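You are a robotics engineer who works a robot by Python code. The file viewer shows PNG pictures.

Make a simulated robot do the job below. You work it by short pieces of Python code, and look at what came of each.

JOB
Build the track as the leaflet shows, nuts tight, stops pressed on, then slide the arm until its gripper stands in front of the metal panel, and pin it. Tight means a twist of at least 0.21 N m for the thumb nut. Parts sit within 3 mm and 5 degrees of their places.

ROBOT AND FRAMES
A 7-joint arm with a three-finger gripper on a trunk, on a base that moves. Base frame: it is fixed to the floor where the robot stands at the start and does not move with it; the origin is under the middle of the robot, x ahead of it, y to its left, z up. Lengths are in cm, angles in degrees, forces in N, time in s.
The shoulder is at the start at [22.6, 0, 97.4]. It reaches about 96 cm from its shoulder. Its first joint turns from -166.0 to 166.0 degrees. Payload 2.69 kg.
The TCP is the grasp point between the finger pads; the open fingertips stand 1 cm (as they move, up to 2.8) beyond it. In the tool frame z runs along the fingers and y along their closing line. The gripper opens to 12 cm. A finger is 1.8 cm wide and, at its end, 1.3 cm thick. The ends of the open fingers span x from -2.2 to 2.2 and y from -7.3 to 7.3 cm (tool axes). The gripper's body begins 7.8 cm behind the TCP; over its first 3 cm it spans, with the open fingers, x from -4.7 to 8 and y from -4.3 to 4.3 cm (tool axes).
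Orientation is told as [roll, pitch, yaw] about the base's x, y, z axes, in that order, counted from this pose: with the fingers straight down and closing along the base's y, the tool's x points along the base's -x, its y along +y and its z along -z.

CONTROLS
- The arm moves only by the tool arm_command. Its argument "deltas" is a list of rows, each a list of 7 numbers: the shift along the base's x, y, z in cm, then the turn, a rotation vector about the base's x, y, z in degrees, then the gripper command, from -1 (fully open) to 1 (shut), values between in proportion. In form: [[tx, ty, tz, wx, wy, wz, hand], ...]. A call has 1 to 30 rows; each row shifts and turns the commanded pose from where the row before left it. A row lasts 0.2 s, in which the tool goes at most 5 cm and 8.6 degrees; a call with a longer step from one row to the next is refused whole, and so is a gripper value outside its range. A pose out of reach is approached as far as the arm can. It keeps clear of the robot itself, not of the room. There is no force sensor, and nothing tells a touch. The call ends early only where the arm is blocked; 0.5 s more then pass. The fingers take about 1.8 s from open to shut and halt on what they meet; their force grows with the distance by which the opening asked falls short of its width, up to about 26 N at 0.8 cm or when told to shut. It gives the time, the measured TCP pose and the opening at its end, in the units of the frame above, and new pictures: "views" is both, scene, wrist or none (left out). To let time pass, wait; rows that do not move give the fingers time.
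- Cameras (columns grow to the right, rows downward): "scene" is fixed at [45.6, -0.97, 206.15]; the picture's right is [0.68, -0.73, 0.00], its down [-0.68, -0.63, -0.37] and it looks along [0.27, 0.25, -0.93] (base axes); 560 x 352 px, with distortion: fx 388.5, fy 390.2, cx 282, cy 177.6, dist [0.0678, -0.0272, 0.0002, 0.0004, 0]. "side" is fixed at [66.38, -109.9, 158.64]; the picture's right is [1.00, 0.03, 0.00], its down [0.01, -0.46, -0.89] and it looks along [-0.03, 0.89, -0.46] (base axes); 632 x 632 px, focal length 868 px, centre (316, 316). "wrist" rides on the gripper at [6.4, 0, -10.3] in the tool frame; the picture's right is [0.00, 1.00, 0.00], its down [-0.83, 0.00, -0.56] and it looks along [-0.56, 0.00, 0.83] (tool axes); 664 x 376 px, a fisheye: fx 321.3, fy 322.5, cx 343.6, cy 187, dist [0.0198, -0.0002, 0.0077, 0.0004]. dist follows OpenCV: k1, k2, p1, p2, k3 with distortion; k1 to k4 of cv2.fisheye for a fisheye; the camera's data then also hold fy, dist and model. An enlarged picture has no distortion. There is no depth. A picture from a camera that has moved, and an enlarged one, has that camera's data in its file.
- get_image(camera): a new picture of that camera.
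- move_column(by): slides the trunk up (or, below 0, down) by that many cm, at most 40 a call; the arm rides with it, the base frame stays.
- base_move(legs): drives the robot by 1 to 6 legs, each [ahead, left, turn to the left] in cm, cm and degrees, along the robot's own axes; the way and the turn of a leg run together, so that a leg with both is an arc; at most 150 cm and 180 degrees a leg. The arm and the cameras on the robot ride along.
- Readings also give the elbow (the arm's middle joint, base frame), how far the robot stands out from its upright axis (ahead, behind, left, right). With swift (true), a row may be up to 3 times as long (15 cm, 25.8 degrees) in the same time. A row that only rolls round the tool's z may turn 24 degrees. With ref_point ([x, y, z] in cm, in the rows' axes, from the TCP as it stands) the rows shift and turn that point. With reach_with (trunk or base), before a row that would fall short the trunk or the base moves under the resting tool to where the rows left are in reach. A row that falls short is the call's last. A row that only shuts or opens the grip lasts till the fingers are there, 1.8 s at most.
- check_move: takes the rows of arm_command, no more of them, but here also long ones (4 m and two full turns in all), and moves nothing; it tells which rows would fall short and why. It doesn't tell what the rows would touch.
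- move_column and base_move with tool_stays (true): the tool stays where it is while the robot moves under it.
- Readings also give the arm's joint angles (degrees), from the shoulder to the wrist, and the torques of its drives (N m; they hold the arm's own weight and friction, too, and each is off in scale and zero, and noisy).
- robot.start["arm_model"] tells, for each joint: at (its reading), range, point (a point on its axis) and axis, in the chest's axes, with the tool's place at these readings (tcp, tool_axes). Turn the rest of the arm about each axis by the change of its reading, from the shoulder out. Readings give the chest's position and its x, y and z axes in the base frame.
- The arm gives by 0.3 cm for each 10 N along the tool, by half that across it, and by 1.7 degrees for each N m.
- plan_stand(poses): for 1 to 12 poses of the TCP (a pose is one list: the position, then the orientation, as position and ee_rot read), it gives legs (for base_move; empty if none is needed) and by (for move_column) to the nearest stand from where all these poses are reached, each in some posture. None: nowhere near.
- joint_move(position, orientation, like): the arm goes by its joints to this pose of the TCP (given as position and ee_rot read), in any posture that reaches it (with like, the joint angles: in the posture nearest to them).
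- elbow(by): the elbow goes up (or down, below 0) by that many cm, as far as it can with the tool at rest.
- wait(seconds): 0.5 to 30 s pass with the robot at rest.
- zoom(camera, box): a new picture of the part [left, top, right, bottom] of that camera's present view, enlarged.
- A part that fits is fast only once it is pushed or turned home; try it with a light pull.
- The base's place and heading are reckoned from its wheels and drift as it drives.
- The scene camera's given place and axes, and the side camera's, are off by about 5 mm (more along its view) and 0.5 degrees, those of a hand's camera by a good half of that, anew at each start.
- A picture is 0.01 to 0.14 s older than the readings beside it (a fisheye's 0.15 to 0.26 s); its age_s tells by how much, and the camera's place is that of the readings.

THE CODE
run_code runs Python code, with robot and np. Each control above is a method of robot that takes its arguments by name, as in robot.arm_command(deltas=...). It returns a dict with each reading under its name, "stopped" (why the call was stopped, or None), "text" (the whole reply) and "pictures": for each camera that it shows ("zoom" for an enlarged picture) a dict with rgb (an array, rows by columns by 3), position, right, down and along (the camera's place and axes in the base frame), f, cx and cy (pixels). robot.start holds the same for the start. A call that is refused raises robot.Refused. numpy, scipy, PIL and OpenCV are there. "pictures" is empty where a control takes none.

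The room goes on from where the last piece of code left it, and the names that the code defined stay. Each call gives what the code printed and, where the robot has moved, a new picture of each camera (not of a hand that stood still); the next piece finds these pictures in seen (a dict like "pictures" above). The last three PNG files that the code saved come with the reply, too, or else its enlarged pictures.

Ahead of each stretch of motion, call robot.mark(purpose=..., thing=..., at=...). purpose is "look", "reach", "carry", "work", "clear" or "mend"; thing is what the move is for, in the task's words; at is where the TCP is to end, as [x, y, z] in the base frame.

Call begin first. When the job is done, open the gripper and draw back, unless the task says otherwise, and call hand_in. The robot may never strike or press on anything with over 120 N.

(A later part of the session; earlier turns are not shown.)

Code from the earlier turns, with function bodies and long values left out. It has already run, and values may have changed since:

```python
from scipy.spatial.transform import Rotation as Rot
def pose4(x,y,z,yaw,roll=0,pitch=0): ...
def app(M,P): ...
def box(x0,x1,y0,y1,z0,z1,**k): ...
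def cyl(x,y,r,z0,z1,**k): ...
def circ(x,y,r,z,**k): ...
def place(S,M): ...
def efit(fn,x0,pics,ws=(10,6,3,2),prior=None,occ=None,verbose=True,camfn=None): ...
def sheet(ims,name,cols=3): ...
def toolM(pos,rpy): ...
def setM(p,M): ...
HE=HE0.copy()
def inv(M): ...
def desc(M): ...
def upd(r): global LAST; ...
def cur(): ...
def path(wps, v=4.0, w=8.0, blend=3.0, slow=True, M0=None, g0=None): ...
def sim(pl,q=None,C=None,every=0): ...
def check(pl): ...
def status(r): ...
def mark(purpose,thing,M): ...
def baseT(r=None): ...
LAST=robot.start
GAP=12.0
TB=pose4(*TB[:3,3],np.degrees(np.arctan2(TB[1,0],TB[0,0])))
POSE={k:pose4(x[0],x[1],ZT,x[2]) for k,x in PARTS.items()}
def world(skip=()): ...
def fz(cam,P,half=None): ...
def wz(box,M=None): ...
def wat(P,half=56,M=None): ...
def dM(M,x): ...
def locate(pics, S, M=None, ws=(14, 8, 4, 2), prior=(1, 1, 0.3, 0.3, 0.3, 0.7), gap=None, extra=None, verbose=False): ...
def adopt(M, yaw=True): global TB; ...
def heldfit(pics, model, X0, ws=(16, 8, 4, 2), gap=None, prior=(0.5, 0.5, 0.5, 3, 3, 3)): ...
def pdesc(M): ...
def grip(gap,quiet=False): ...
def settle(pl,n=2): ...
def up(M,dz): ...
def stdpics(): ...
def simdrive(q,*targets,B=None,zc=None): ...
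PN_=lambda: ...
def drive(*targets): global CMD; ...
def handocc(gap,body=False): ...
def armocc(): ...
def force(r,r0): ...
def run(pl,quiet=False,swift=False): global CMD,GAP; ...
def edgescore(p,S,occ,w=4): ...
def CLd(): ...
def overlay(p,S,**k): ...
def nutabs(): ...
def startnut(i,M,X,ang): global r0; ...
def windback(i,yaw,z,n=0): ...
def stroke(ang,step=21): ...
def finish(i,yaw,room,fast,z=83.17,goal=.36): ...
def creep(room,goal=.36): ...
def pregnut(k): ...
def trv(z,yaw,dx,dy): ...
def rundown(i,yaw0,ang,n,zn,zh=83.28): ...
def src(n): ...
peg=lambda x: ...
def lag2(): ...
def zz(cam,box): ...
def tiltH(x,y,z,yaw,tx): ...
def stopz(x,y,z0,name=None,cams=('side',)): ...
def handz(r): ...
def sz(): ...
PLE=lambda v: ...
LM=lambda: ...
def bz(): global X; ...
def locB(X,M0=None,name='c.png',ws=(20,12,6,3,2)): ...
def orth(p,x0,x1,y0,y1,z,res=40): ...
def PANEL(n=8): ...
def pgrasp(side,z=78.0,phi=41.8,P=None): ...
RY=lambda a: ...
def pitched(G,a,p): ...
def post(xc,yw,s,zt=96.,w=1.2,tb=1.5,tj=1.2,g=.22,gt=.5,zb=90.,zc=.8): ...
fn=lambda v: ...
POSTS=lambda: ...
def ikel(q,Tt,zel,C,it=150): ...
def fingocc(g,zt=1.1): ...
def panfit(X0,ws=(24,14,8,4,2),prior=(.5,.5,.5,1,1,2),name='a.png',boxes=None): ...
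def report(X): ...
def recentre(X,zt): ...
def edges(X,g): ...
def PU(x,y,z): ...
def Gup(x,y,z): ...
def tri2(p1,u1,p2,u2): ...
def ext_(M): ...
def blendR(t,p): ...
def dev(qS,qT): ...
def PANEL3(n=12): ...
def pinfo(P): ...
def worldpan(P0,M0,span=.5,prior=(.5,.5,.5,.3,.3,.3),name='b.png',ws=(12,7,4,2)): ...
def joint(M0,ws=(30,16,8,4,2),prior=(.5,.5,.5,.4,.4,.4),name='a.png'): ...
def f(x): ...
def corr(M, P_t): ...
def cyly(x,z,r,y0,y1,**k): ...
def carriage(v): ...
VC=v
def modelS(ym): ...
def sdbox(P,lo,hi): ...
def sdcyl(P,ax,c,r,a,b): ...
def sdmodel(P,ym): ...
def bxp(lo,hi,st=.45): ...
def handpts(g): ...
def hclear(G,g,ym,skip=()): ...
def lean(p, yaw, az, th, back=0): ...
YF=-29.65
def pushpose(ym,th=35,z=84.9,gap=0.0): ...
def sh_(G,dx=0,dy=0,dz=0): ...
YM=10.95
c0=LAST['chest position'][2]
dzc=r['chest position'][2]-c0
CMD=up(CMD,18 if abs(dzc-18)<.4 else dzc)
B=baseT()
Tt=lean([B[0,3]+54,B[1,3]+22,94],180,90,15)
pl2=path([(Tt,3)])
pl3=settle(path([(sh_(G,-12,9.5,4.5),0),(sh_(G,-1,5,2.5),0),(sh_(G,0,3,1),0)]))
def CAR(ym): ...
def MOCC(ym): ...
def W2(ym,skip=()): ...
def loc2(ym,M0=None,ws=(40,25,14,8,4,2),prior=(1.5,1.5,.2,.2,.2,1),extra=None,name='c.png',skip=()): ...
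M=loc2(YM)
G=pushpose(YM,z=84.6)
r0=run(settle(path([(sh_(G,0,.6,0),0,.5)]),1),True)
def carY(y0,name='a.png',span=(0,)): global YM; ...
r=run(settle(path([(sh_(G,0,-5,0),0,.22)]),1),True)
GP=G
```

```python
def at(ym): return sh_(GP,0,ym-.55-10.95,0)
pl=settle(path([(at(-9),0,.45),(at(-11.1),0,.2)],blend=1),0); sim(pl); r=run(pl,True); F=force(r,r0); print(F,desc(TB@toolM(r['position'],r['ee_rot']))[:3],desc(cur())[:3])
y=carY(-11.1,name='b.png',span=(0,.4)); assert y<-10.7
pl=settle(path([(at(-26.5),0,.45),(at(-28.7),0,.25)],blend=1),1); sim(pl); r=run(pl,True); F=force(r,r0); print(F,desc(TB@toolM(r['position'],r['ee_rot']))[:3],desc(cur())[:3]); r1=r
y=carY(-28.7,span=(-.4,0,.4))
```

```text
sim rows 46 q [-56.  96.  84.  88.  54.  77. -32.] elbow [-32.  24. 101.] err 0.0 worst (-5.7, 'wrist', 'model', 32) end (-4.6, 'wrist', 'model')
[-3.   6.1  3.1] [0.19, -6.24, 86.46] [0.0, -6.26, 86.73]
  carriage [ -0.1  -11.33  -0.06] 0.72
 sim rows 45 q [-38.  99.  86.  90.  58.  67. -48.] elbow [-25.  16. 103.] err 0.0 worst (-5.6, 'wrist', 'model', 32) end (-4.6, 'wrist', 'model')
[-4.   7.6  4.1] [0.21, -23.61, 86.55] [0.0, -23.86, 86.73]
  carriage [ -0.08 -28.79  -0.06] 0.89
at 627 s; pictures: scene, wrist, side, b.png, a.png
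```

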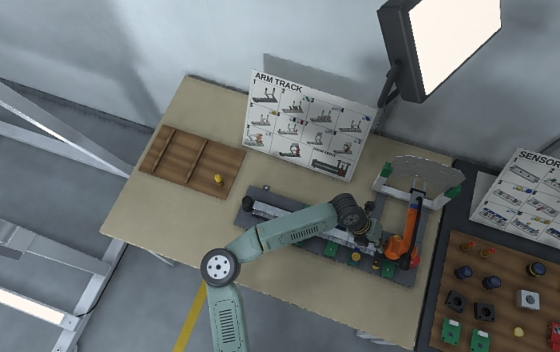

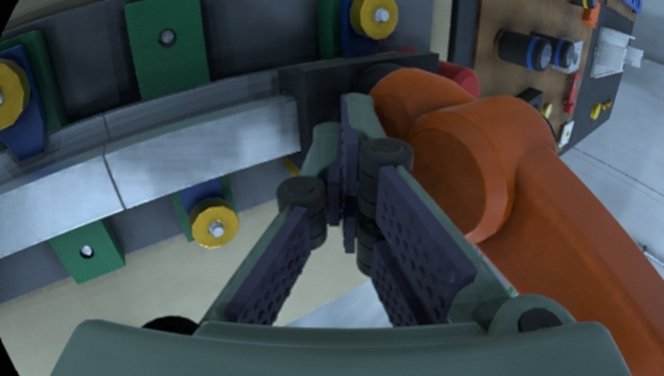

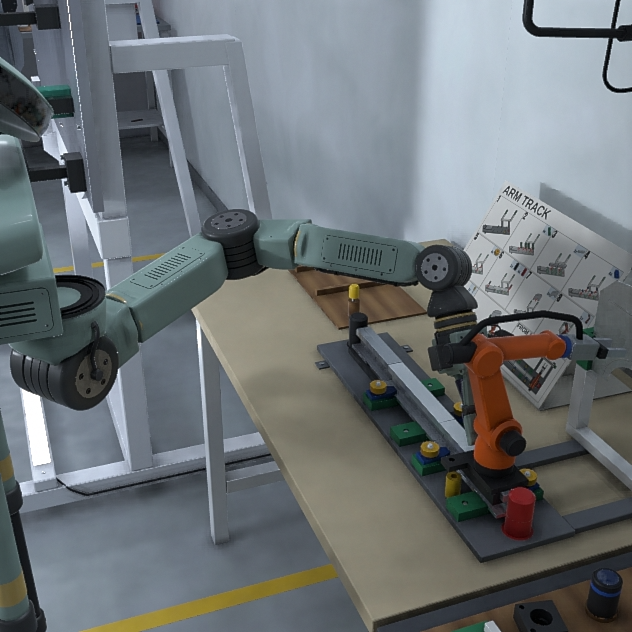

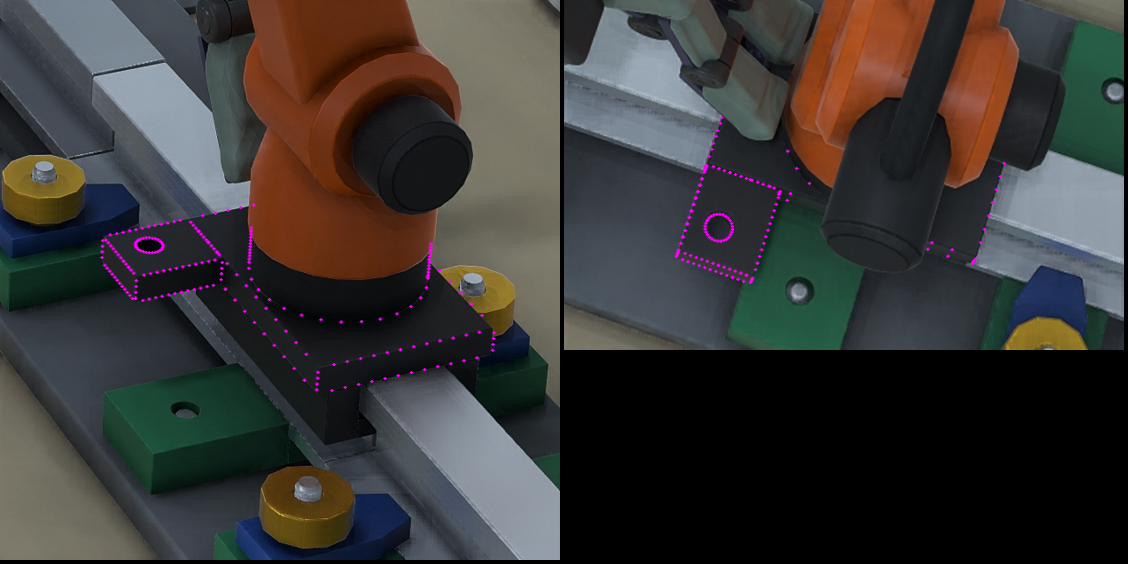

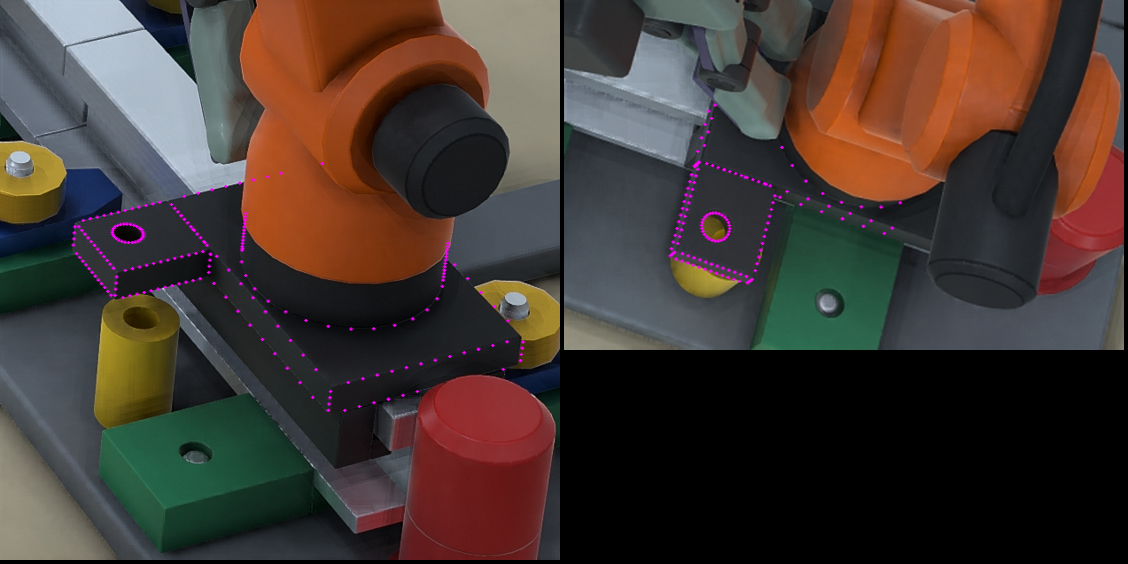

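```python
def holes(name='b.png'):
    pics=[fz('side',[-4.8,-26.15,81.8],20),fz('scene',[-4.8,-26.15,82],10)]
    lug=lambda x: [box(x[0]-1.16,x[0]+1.83,x[1]-1.5,x[1]+.98,x[2]-.945,x[2]),circ(x[0],x[1],.44,x[2]+.001)]
    occ=[dict(box(-3.1,3,YM-4.5,YM+4.5,80,83.1),occ=1)]+place(handocc(LAST['finger_gap']),cur())
    a=efit(lug,[-4.88,YM+3.5,83.03],pics,ws=(14,8,4,2),occ=occ,prior=[.3,.3,.1])
    sk=lambda x: [cyl(x[0],x[1],1.1,77.2,80.62,e='tv'),circ(x[0],x[1],.5,80.621)]
    b=efit(sk,[-4.8,-26.15],pics,ws=(10,5,3,2),occ=occ+[dict(lug(a)[0],occ=1),dict(box(-7,7,-31.5,-28.5,77,78.8),occ=1)],prior=[.3,.3])
    sheet([overlay(p,lug(a)+sk(b),crop=False,size=600,occ=occ) for p in pics],name,2); print('  lug-socket',(a[:2]-b).round(3)); return a,b
G=sh_(cur(),-.08,-.84,0); r=run(settle(path([(G,0,.08)]),2),True); print(force(r,r0),force(r,r1),desc(TB@toolM(r['position'],r['ee_rot']))[:3],desc(cur())[:3])
carY(-29.62,span=(0,)); a,b=holes()
```

```text
[-2.2  7.8  2. ] [ 1.8  0.2 -2.2] [0.26, -24.53, 86.45] [-0.08, -24.7, 86.73]
  carriage [ -0.12 -29.68  -0.06] 0.89
  n [100, 104] med 0.58 x [-4.981, -26.187, 83.001]
  n [55, 31] med 0.35 x [-4.799, -26.183]
  lug-socket [-0.18 -0.01]
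at 630 s; pictures: scene, wrist, side, a.png, b.png
```

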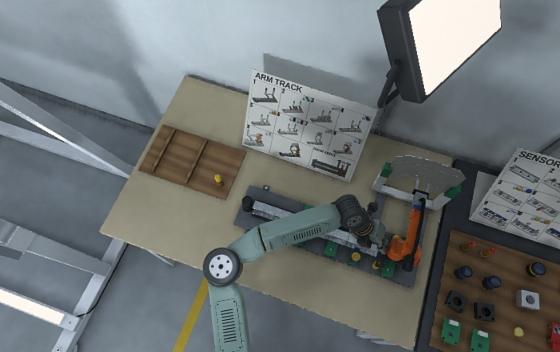

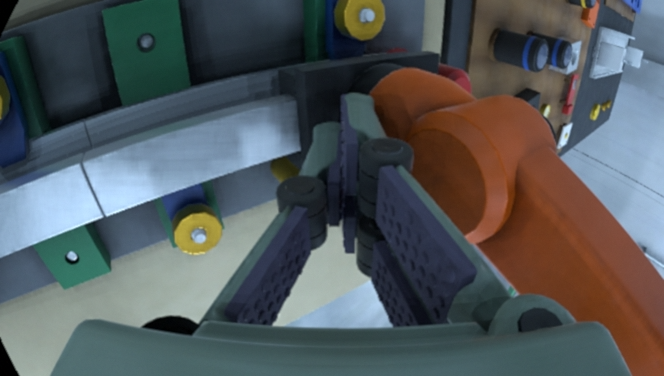

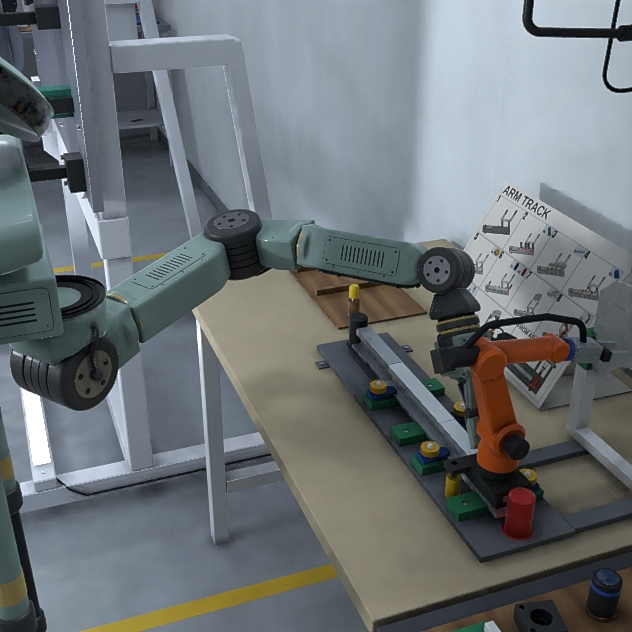

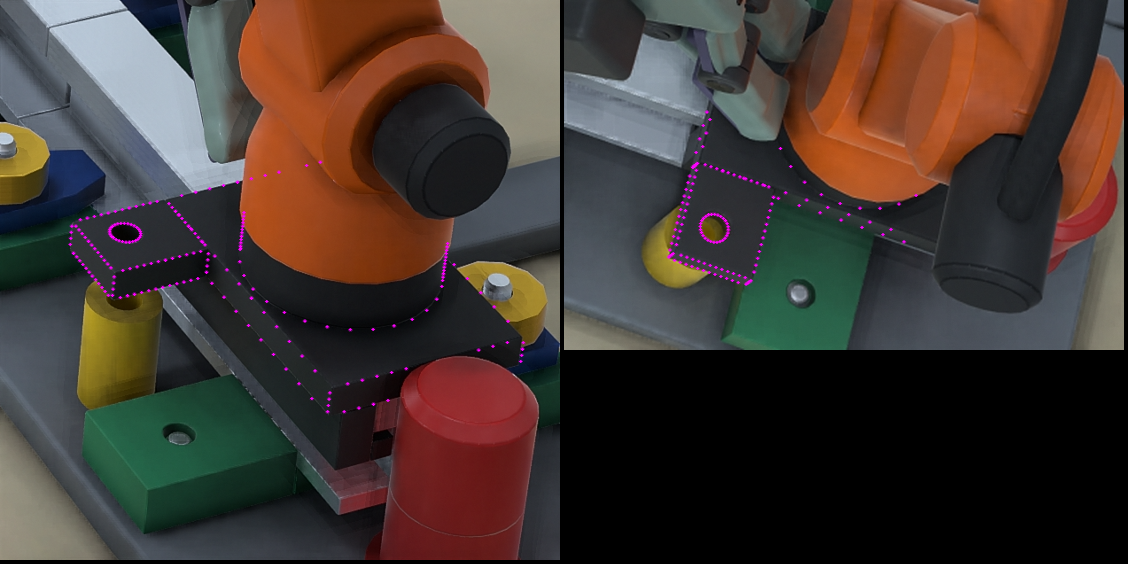

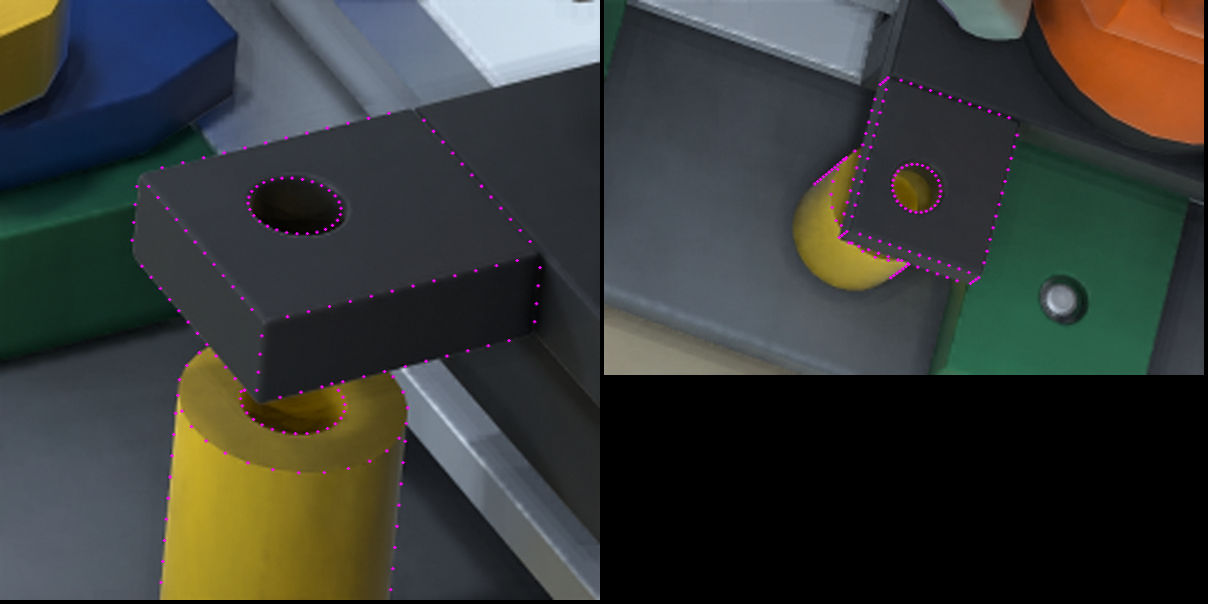

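```python
G=sh_(cur(),.33,0.02,0); r=run(settle(path([(G,0,.05)]),2),True); print(force(r,r1),desc(TB@toolM(r['position'],r['ee_rot']))[:3],desc(cur())[:3])
carY(-29.66,span=(0,)); a,b=holes()
```

```text
[-3.2 -0.4 -0. ] [0.34, -24.53, 86.46] [0.25, -24.68, 86.73]
  carriage [ -0.04 -29.73  -0.05] 0.79
  n [90, 90] med 0.49 x [-4.909, -26.231, 83.011]
  n [56, 33] med 0.3 x [-4.799, -26.182]
  lug-socket [-0.11 -0.05]
at 632 s; pictures: scene, wrist, side, a.png, b.png
```

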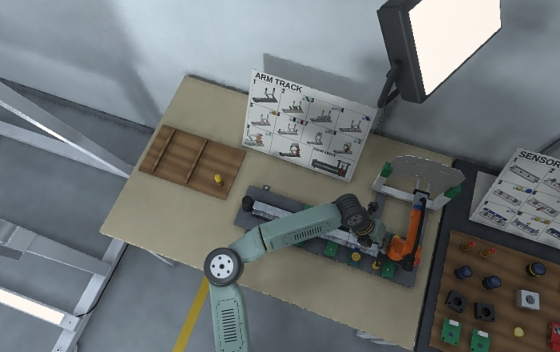

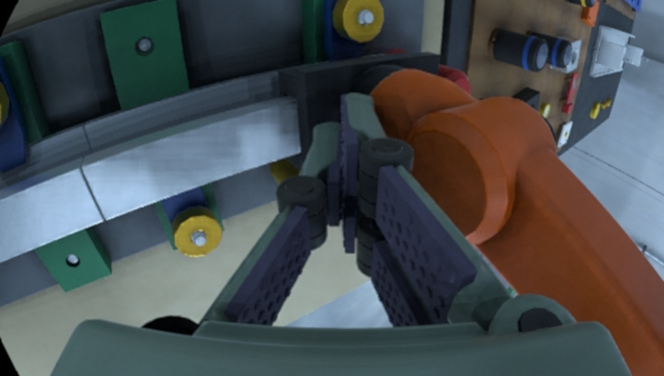

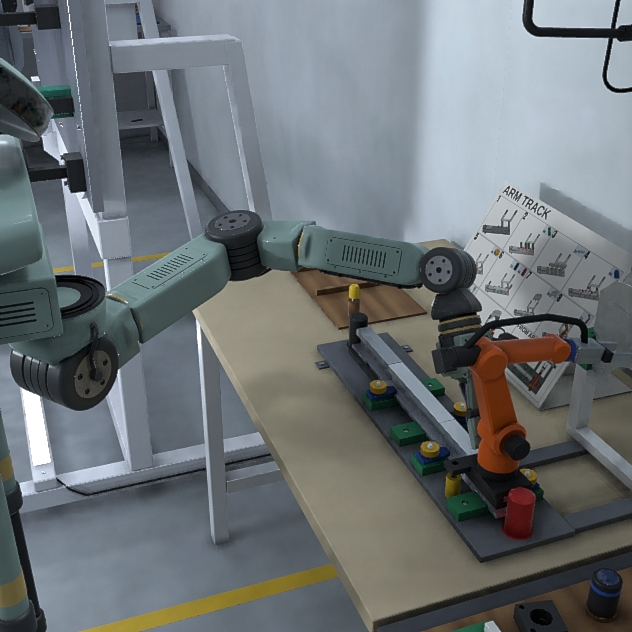

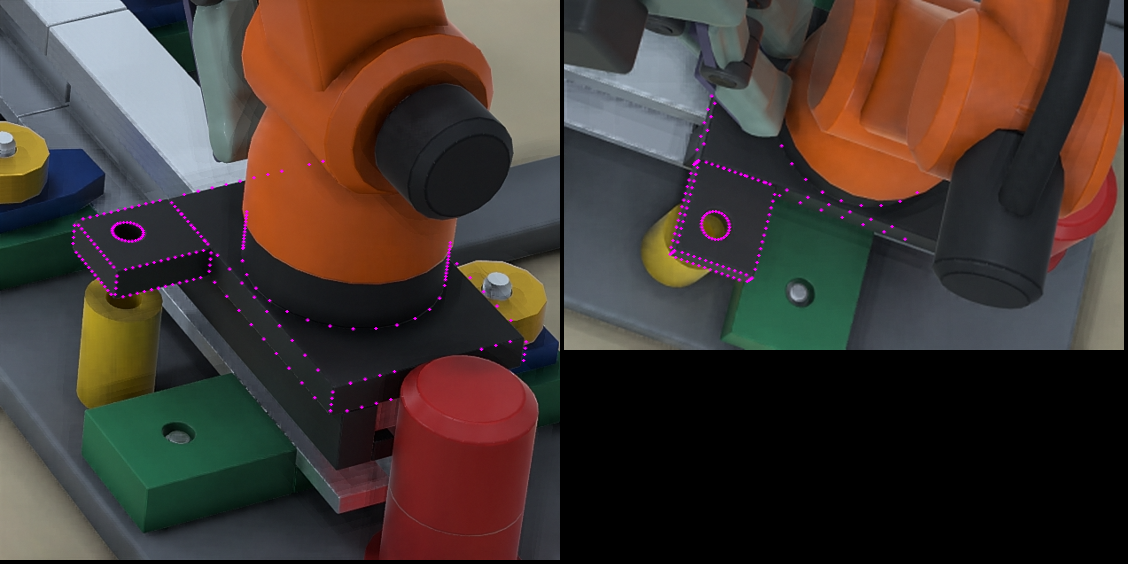

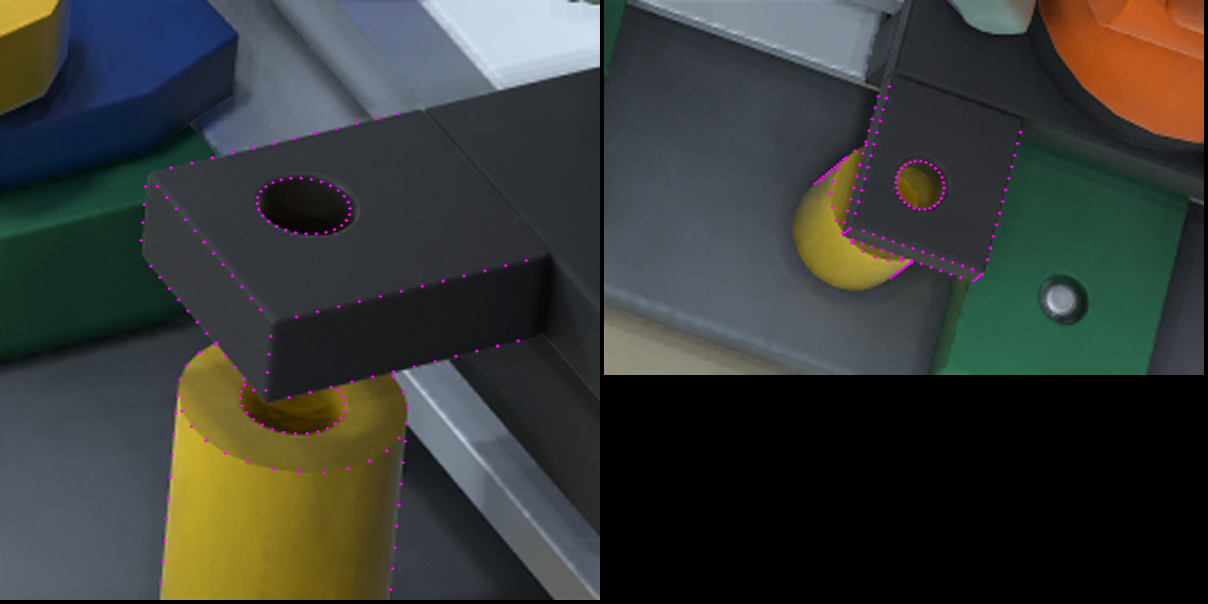

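```python
YM=-29.72; HOLE=np.array([-4.87,-26.22]); g_,bk=1.4,2.05
for th in(35,40,45):
  for az in(100,110,120,130,140):
    sk=[('fing','lug'),('fing','plate')]
    w=min(hclear(lean([*HOLE,83.03+g_+dz],az,az,th,bk),gp,YM,sk)[0] for dz,gp in((.4,2),(2.5,2),(5.2,2),(.4,3.2)))
    early=next(dz for dz in np.arange(0,1.5,.05) if hclear(lean([*HOLE,83.03+g_+dz],az,az,th,bk),2.0,YM)[0][0]>.1 or dz>1.4)
    print(th,az,w,round(early,2))
```

```text
35 100 (0.04, 'fing', 'sh') 0.5
35 110 (-0.08, 'cam', 'elb') 0.3
35 120 (-0.28, 'cam', 'elb') 0.2
35 130 (-0.37, 'cam', 'elb') 0.2
35 140 (-0.41, 'cam', 'elb') 0.2
40 100 (0.03, 'fing', 'sh') 0.8
40 110 (0.36, 'fing', 'sh') 0.4
40 120 (0.65, 'fing', 'sh') 0.4
40 130 (0.54, 'cam', 'elb') 0.35
40 140 (0.34, 'cam', 'elb') 0.4
45 100 (0.04, 'fing', 'sh') 0.9
45 110 (0.35, 'fing', 'sh') 0.65
45 120 (0.64, 'fing', 'sh') 0.5
45 130 (0.88, 'fing', 'sh') 0.5
45 140 (1.07, 'fing', 'sh') 0.6
at 632 s; pictures: none, as the robot has not moved
```

```python
Gk=lean([4.52,33.05,80.83+g_],150,150,45,bk); pre=Gk@pose4(0,0,-4.2,0)
c=cur().copy(); pl=settle(path([(sh_(c,0,4,1.5),0),(sh_(pre,-3,-5,3.5),3.8),(pre,3.8)],v=4.6)); sim(pl); check(pl); print(min(hclear(p,g,YM,[('fing','base')])[0] for p,g in pl[:8]))
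mark('clear','model arm',sh_(c,0,4,1.5)); run(pl[:2],True) if False else None
mark('reach','pin',Gk); run(pl)
a,b=holes()
pics=[wat([4.52,33.05,80.5],70),wz([60,0,300,240]),wz([390,0,630,240])]
M,pics,S=locate(pics,world(),ws=(40,25,14,8,4,2),prior=(1,1,.2,.2,.2,.5)); sheet([overlay(p,S,crop=False,size=560,occ=place(handocc(3.8),M)) for p in pics],'c.png',3); print(desc(M),desc(cur()))
```

```text
sim rows 18 q [-82.  84.  72.  70.  71.  72.  45.] elbow [-47.  31.  95.] err 0.0 worst (5.4, 'hand', 'model', 0) end (29.3, 'hand', 'leaflet')
 check: every row is in reach
(1.76, 'fing', 'sh')
 t 635.8 stop None read [0.9, 35.18, 86.2, -0.4, 44.9, 149.93] cmd [0.69, 35.26, 86.65, 0.0, 45.0, 150.0] gap 3.8 
  q [-81.9, 84.3, 72.3, 70.3, 70.7, 71.7, 45.3] tq [0.21, 20.74, -9.97, 2.84, -0.65, -0.94, -0.05] elbow [-47.  31.  94.] chestz 97.39 (28.9, 'hand', 'leaflet')
  n [91, 91] med 0.53 x [-4.916, -26.227, 83.002]
  n [55, 33] med 0.3 x [-4.799, -26.182]
  lug-socket [-0.12 -0.04]
  loc n [123, 0, 270] med 0.51 dx [ 0.25 -0.09  0.03  0.35 -0.08 -0.27] -> [0.94, 35.17, 86.67, -0.49, 44.9, 149.38]
[0.94, 35.17, 86.67, -0.49, 44.9, 149.38] [0.69, 35.26, 86.65, 0.0, 45.0, 150.0]
at 636 s; pictures: scene, wrist, side, b.png, c.png
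```

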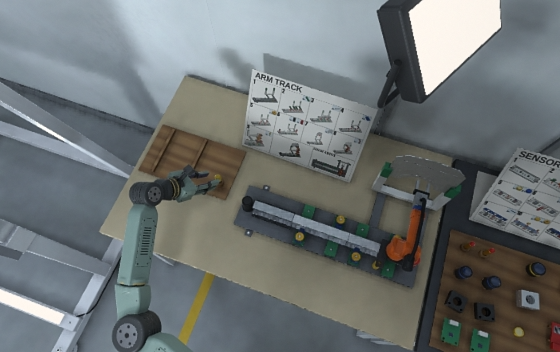

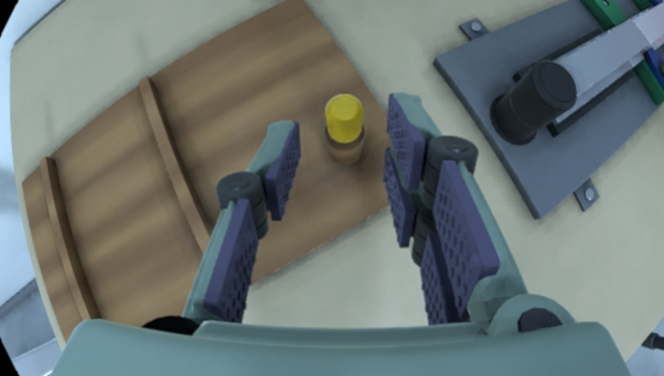

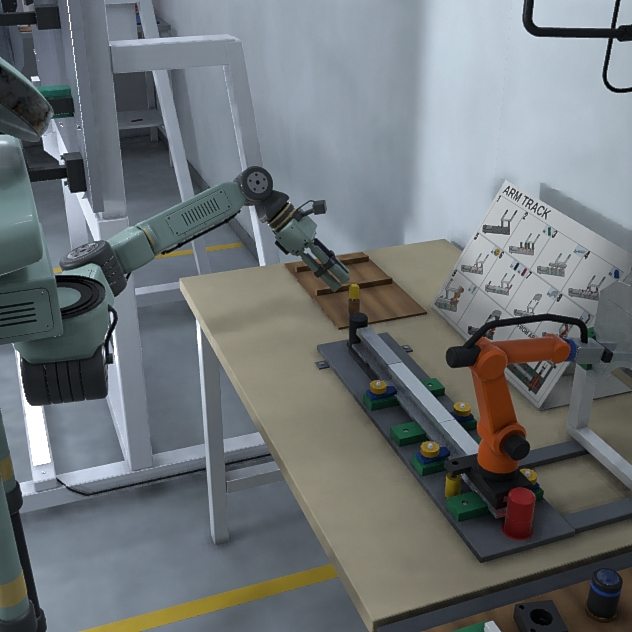

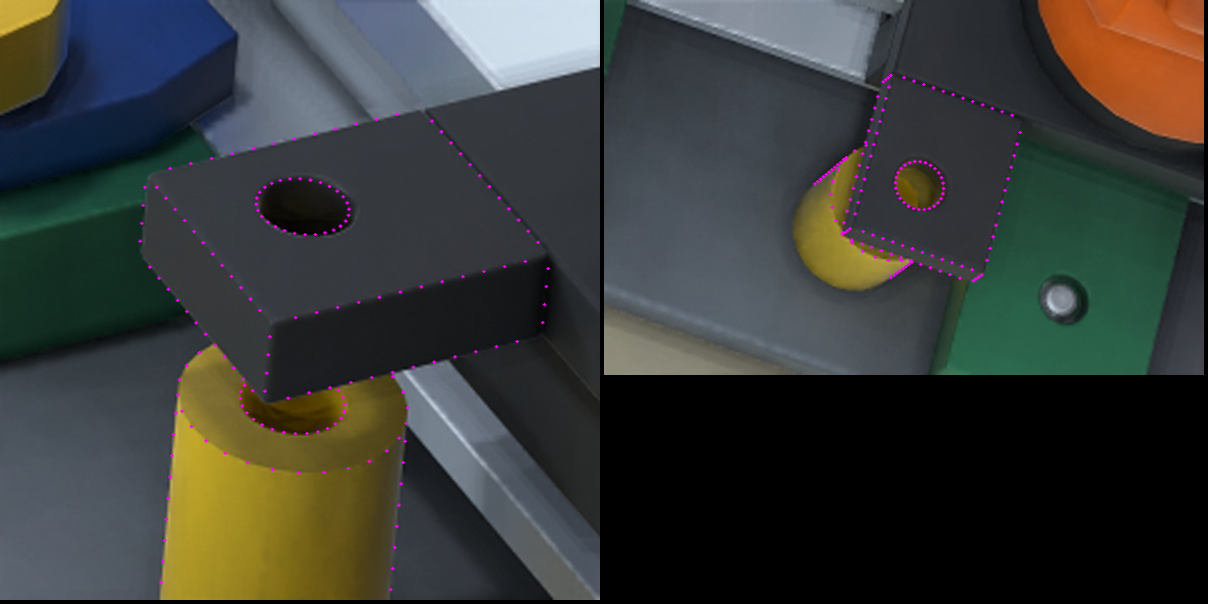

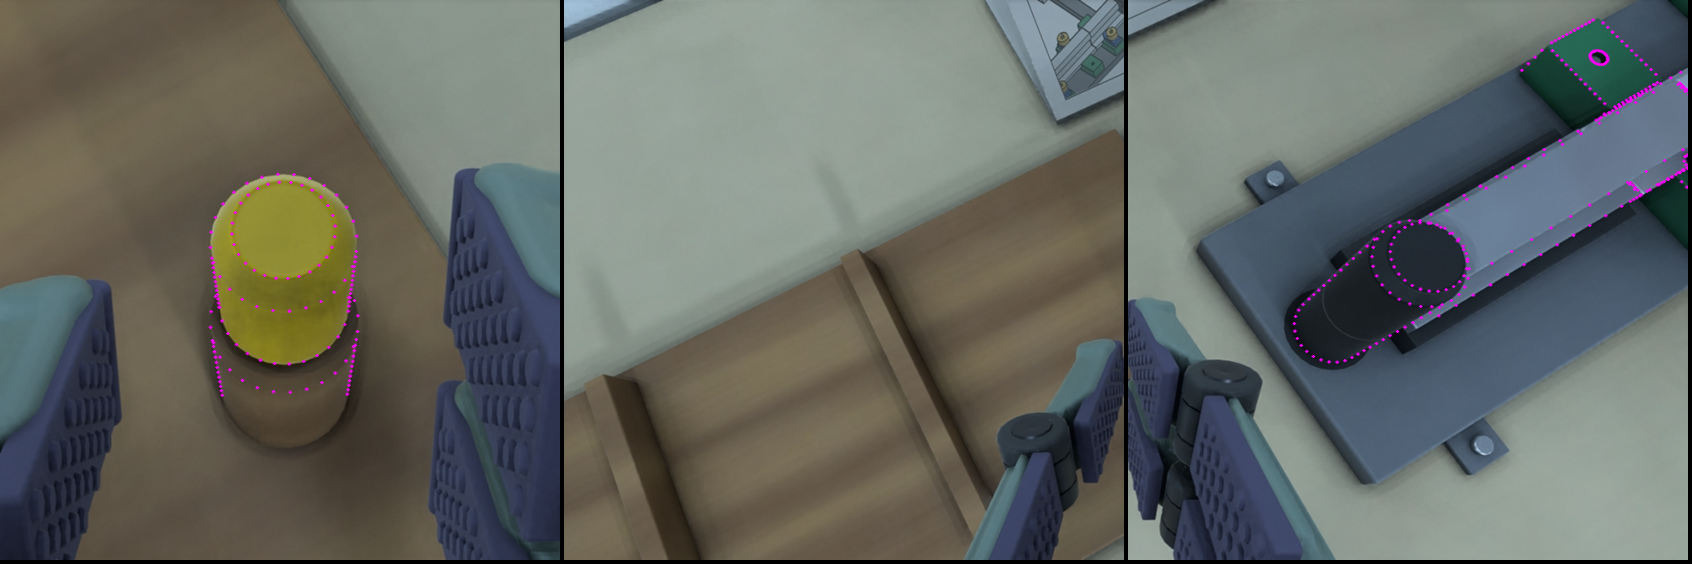

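```python
adopt(M,yaw=False); mark('reach','pin',Gk)
r0=run(settle(path([(Gk@pose4(0,0,-2,0),3.6,.6),(Gk,3.2,.6)],blend=1),1),True)
X0=inv(Gk)@POSE['pin']; PB=[274,70,414,210]
def pinfit(X0,ws=(14,8,4,2),prior=(.3,.3,.3,2,2,.01),name='a.png',model=PN_):
    hp=[wz(PB)]; X=heldfit(hp,model,X0,ws=ws,prior=prior)
    if name: sheet([overlay(setM(hp[0],HE),place(model(),X),crop=False,size=600)],name,1)
    return X
Xa=pinfit(X0,prior=(.3,.3,.3,.3,.3,.01),name=None); print(pdesc(X0),pdesc(Xa))
r=grip(0.9,True); r=run(settle([(cur(),GAP)],1),True); print('gap',r['finger_gap'],force(r,r0))
XK=pinfit(Xa); print(pdesc(XK),pdesc(cur()@XK))
sd=fz('side',[4.52,33.05,81.5],26); sheet([overlay(sd,place(PN_(),cur()@XK),crop=False,size=600)],'b.png',1)
```

```text
n [79] med 0.34 x [-0.032, 0.08, 0.101, -0.857, -0.189, -0.0]
[-0.99, -0.0, 3.04, -153.43, -37.76, -39.23] [-1.02, 0.08, 3.14, -154.13, -38.45, -38.8]
gap 2.0 [ 0.7 -0.4 -0.7]
  n [78] med 0.34 x [-0.006, -0.082, -0.033, -1.378, 0.031, -0.0]
[-1.02, -0.01, 3.11, -155.54, -39.28, -37.92] [4.54, 33.04, 80.76, -1.3, 0.91, -1.59]
at 640 s; pictures: scene, wrist, side, a.png, b.png
```

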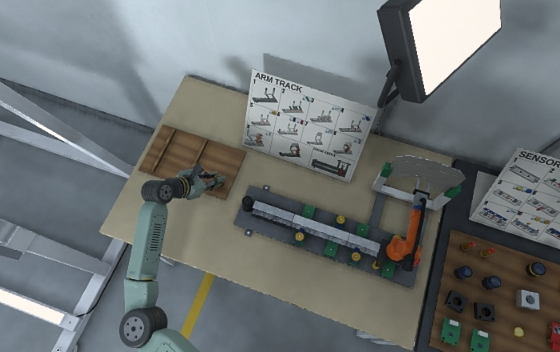

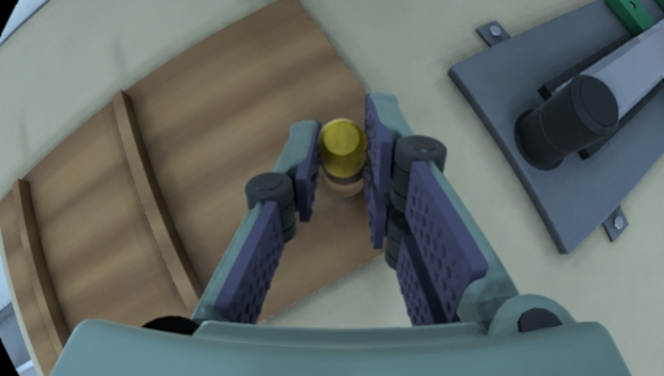

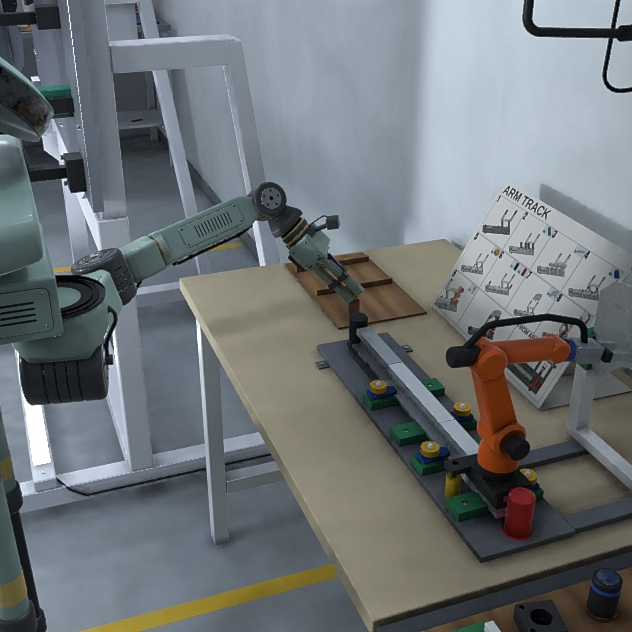

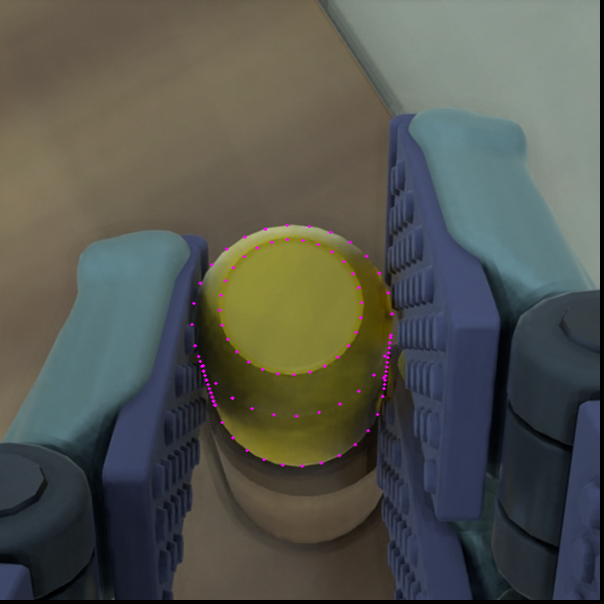

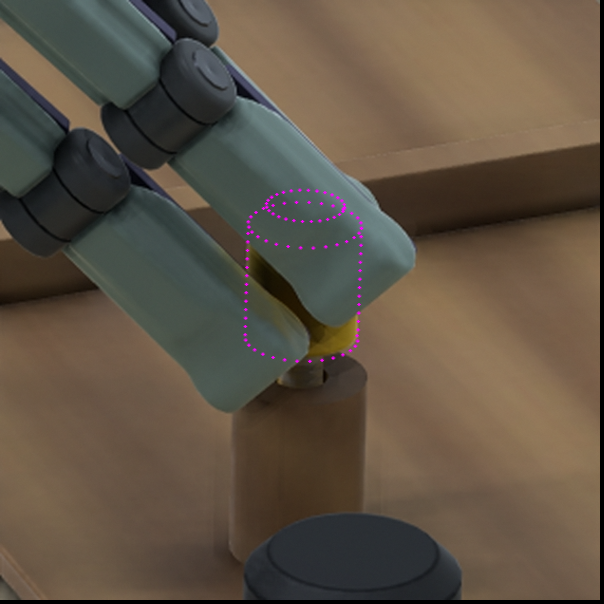

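```python
PIN0=POSE.pop('pin'); XK0=inv(Gk)@PIN0
Gq=lambda dz: lean([*HOLE,83.02+g_+dz],135,135,45,bk)
pl=settle(path([(up(Gk,4.6),None,.35),(sh_(Gk,-1,-3,9),None),(sh_(Gq(6.5),-1.5,6,0),None),(Gq(5.8),None,.6)],blend=1.5,v=4.4)); sim(pl); check(pl); print(min(hclear(p,2,YM)[0] for p,g in pl[-10:]))
mark('carry','pin',Gq(0)); r0=run(pl)
XK=pinfit(XK,name=None); print(pdesc(XK))
M=loc2(YM,ws=(24,14,8,4,2),prior=(.6,.6,.3,.3,.3,.6),extra=place(PN_(),XK)); print(desc(M),desc(cur()),pdesc(M@XK))
sd=fz('side',[-4.87,-26.2,86.2],42); sc=fz('scene',[-4.87,-26.2,86],14); sheet([overlay(p,place(PN_(),M@XK)+CAR(YM),crop=False,size=630) for p in(sd,sc)],'b.png',2)
```

```text
sim rows 40 q [-50. 106.  80. 125.  98.  51. -40.] elbow [-30.  21. 108.] err 0.01 worst (2.4, 'hand', 'model', 37) end (2.4, 'hand', 'model')
 check: every row is in reach
(0.99, 'fing', 'sh')
 t 648.7 stop None read [-5.63, -25.23, 91.09, -0.2, 45.0, 135.13] cmd [-5.89, -25.19, 91.67, 0.0, 45.0, 135.0] gap 2.0 
  q [-50.0, 104.8, 79.8, 124.6, 99.5, 52.6, -40.3] tq [0.41, 12.67, -9.99, -2.6, 0.63, -0.96, 0.0] elbow [-30.  21. 107.] chestz 97.39 (2.3, 'hand', 'model')
  n [80] med 0.32 x [0.001, -0.001, -0.002, 0.243, -0.036, 0.0]
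[-1.02, -0.01, 3.1, -155.27, -39.16, -38.09]
  loc n [87, 92, 275, 0, 0, 294] med 0.37 dx [-0.41  0.18 -0.03  0.17 -0.03  0.23] -> [-6.31, -25.02, 91.64, -0.2, 44.9, 135.09]
[-6.31, -25.02, 91.64, -0.2, 44.9, 135.09] [-5.89, -25.19, 91.67, 0.0, 45.0, 135.0] [-5.26, -26.04, 88.72, -0.96, 0.87, -16.18]
at 649 s; pictures: scene, wrist, side, c.png, b.png
```

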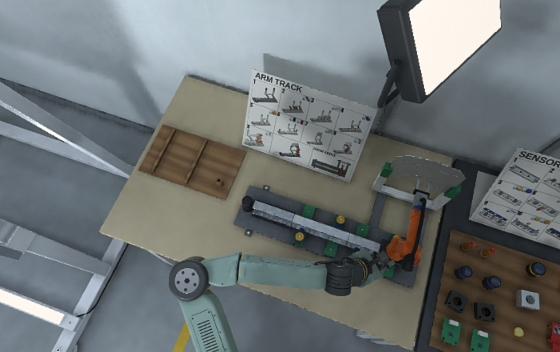

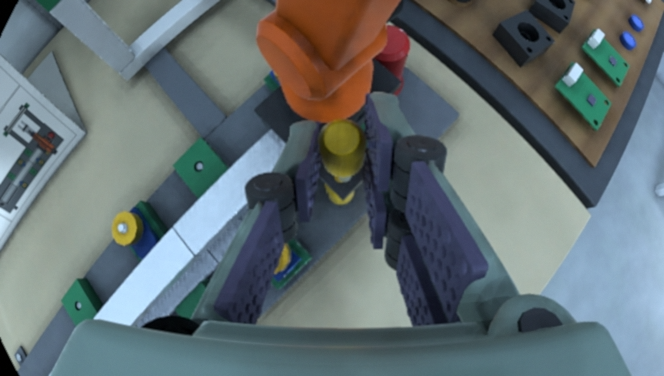

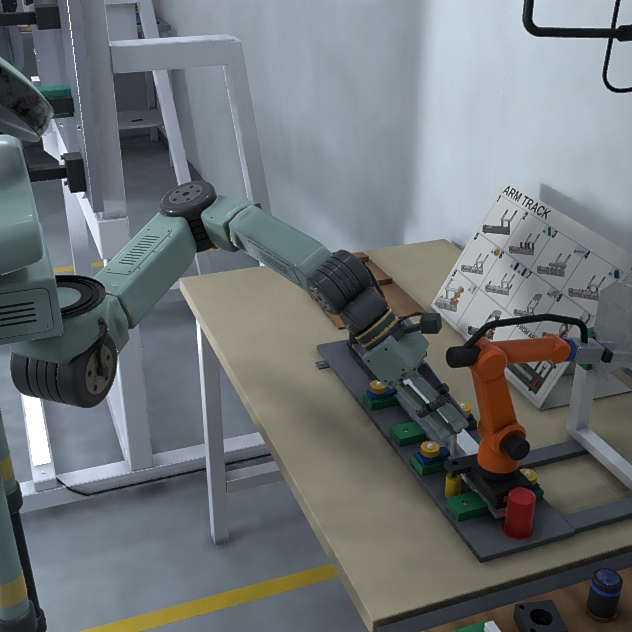

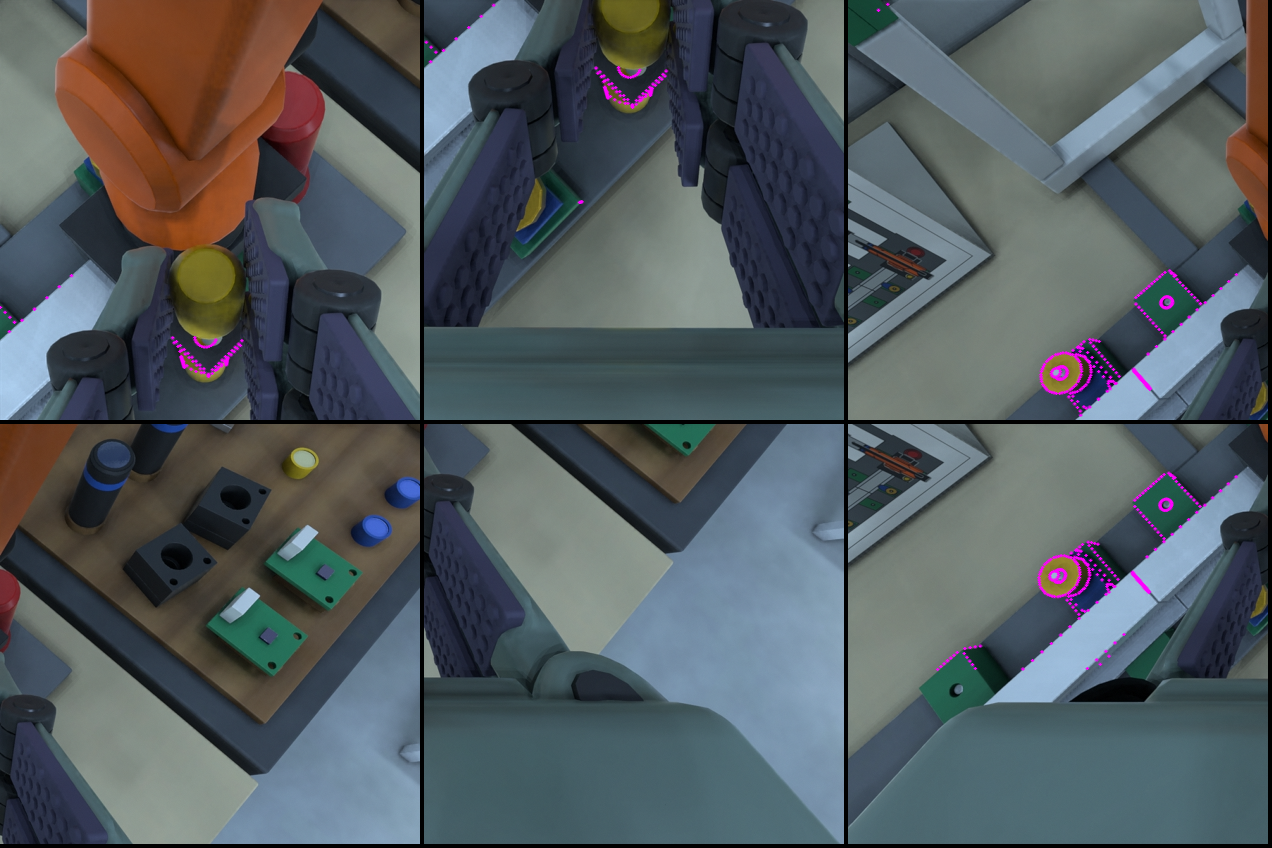

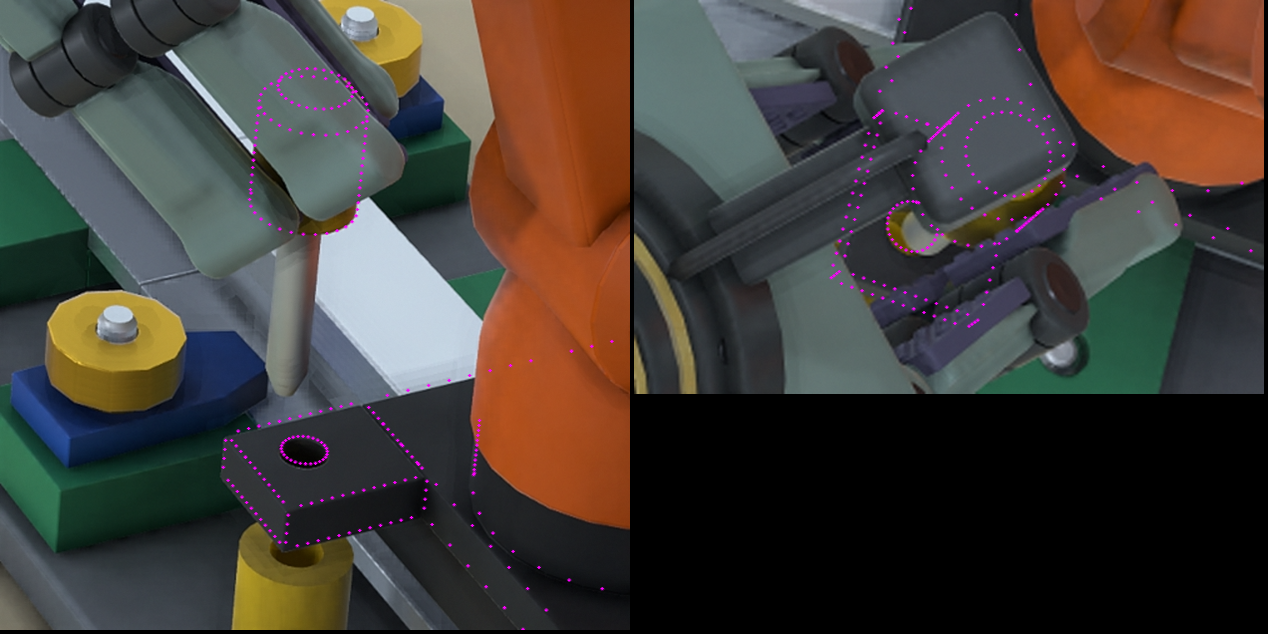

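```python
def PINF(L=4.38,tp=.5,rt=.2): return PN_()+[cyl(0,0,.4,-L+tp,0,e='vb'),circ(0,0,rt,-L)]
def pinworld(M,X,ws=(10,6,3,2),name='b.png',fitL=False,prior=(.15,.15,.15,1,1)):
    P0=M@X; c=app(P0,[0,0,-1.5]); pics=[fz('side',c,32),setM(wz([304,115,384,215]),M@HE)]
    occ=place(handocc(2.0),M)+[dict(s,occ=1) for s in CAR(YM)[:2]]
    fn=lambda x: place(PINF(*(x[5:] if fitL else PLEN)),dM(P0,np.r_[x[:5],0]))
    x=efit(fn,np.r_[np.zeros(5),PLEN if fitL else []],pics,ws=ws,occ=occ,prior=list(prior)+([.2,.2,.05] if fitL else []))
    P=dM(P0,np.r_[x[:5],0]); L=x[5] if fitL else PLEN[0]
    if name: sheet([overlay(p,fn(x)+CAR(YM)[1:3],crop=False,size=630,occ=occ[:-2]) for p in pics],name,2)
    print('  head',P[:3,3].round(2),'tip',app(P,[0,0,-L]).round(2),'axis',P[:3,2].round(3)); return P,x
PLEN=[4.38,.5,.2]; P,x=pinworld(M,XK,fitL=True); PLEN=list(x[5:])
```

```text
n [56, 78] med 0.4 x [0.003, 0.0, -0.007, 0.014, 0.063, 4.382, 0.512, 0.063]
  head [ -5.25 -26.04  88.71] tip [ -5.34 -26.09  84.33] axis [0.02 0.01 1.  ]
at 649 s; pictures: b.png
```

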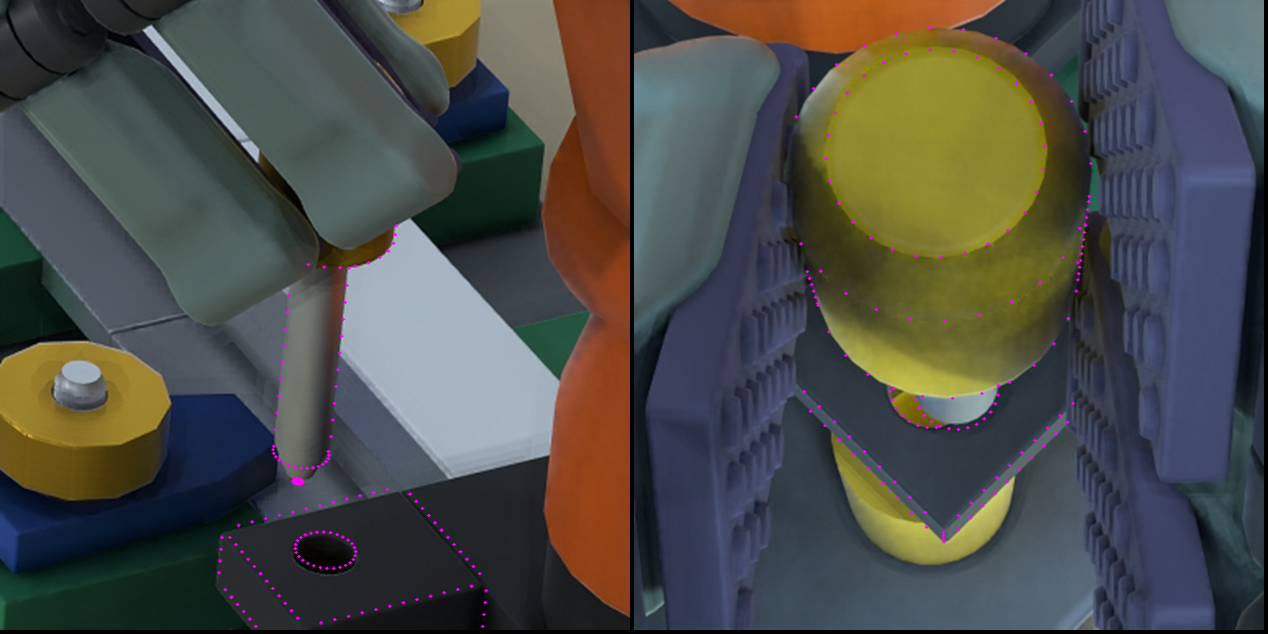

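```python
PLEN=[4.38,.51,.2]
def pinaim(P,tip):
    a=P[:3,2]; v=np.cross(a,[0,0,1]); R=Rot.from_rotvec(v).as_matrix(); t=app(P,[0,0,-PLEN[0]]); D=np.eye(4); D[:3,:3]=R; D[:3,3]=np.array(tip)-R@t; return D
adopt(M,yaw=False); D=pinaim(P,[-4.86,-26.21,83.3]); G=D@cur(); Mx=D@M; XK=inv(M)@P; print(hclear(G,2,YM))
r0=run(settle(path([(up(G,.4),None,.15),(G,None,.15)],blend=.2)),True)
M=loc2(YM,M0=Mx,ws=(14,8,4,2),prior=(.3,.3,.3,.3,.3,.4),extra=place(PN_(),XK)); P,x=pinworld(M,XK)
```

```text
[(1.05, 'fing', 'sh'), (1.37, 'cam', 'rear'), (1.55, 'cam', 'elb'), (2.0, 'fing', 'upper')]
  loc n [96, 104, 266, 0, 0, 284] med 0.4 dx [ 0.02 -0.06  0.04 -0.   -0.19 -0.08] -> [-5.95, -25.28, 90.64, -2.23, 45.38, 133.57]
  n [31, 75] med 0.61 x [-0.011, 0.006, 0.086, -0.267, -0.004]
  head [ -4.84 -26.26  87.81] tip [ -4.83 -26.28  83.43] axis [-0.    0.01  1.  ]
at 651 s; pictures: scene, wrist, side, c.png, b.png
```

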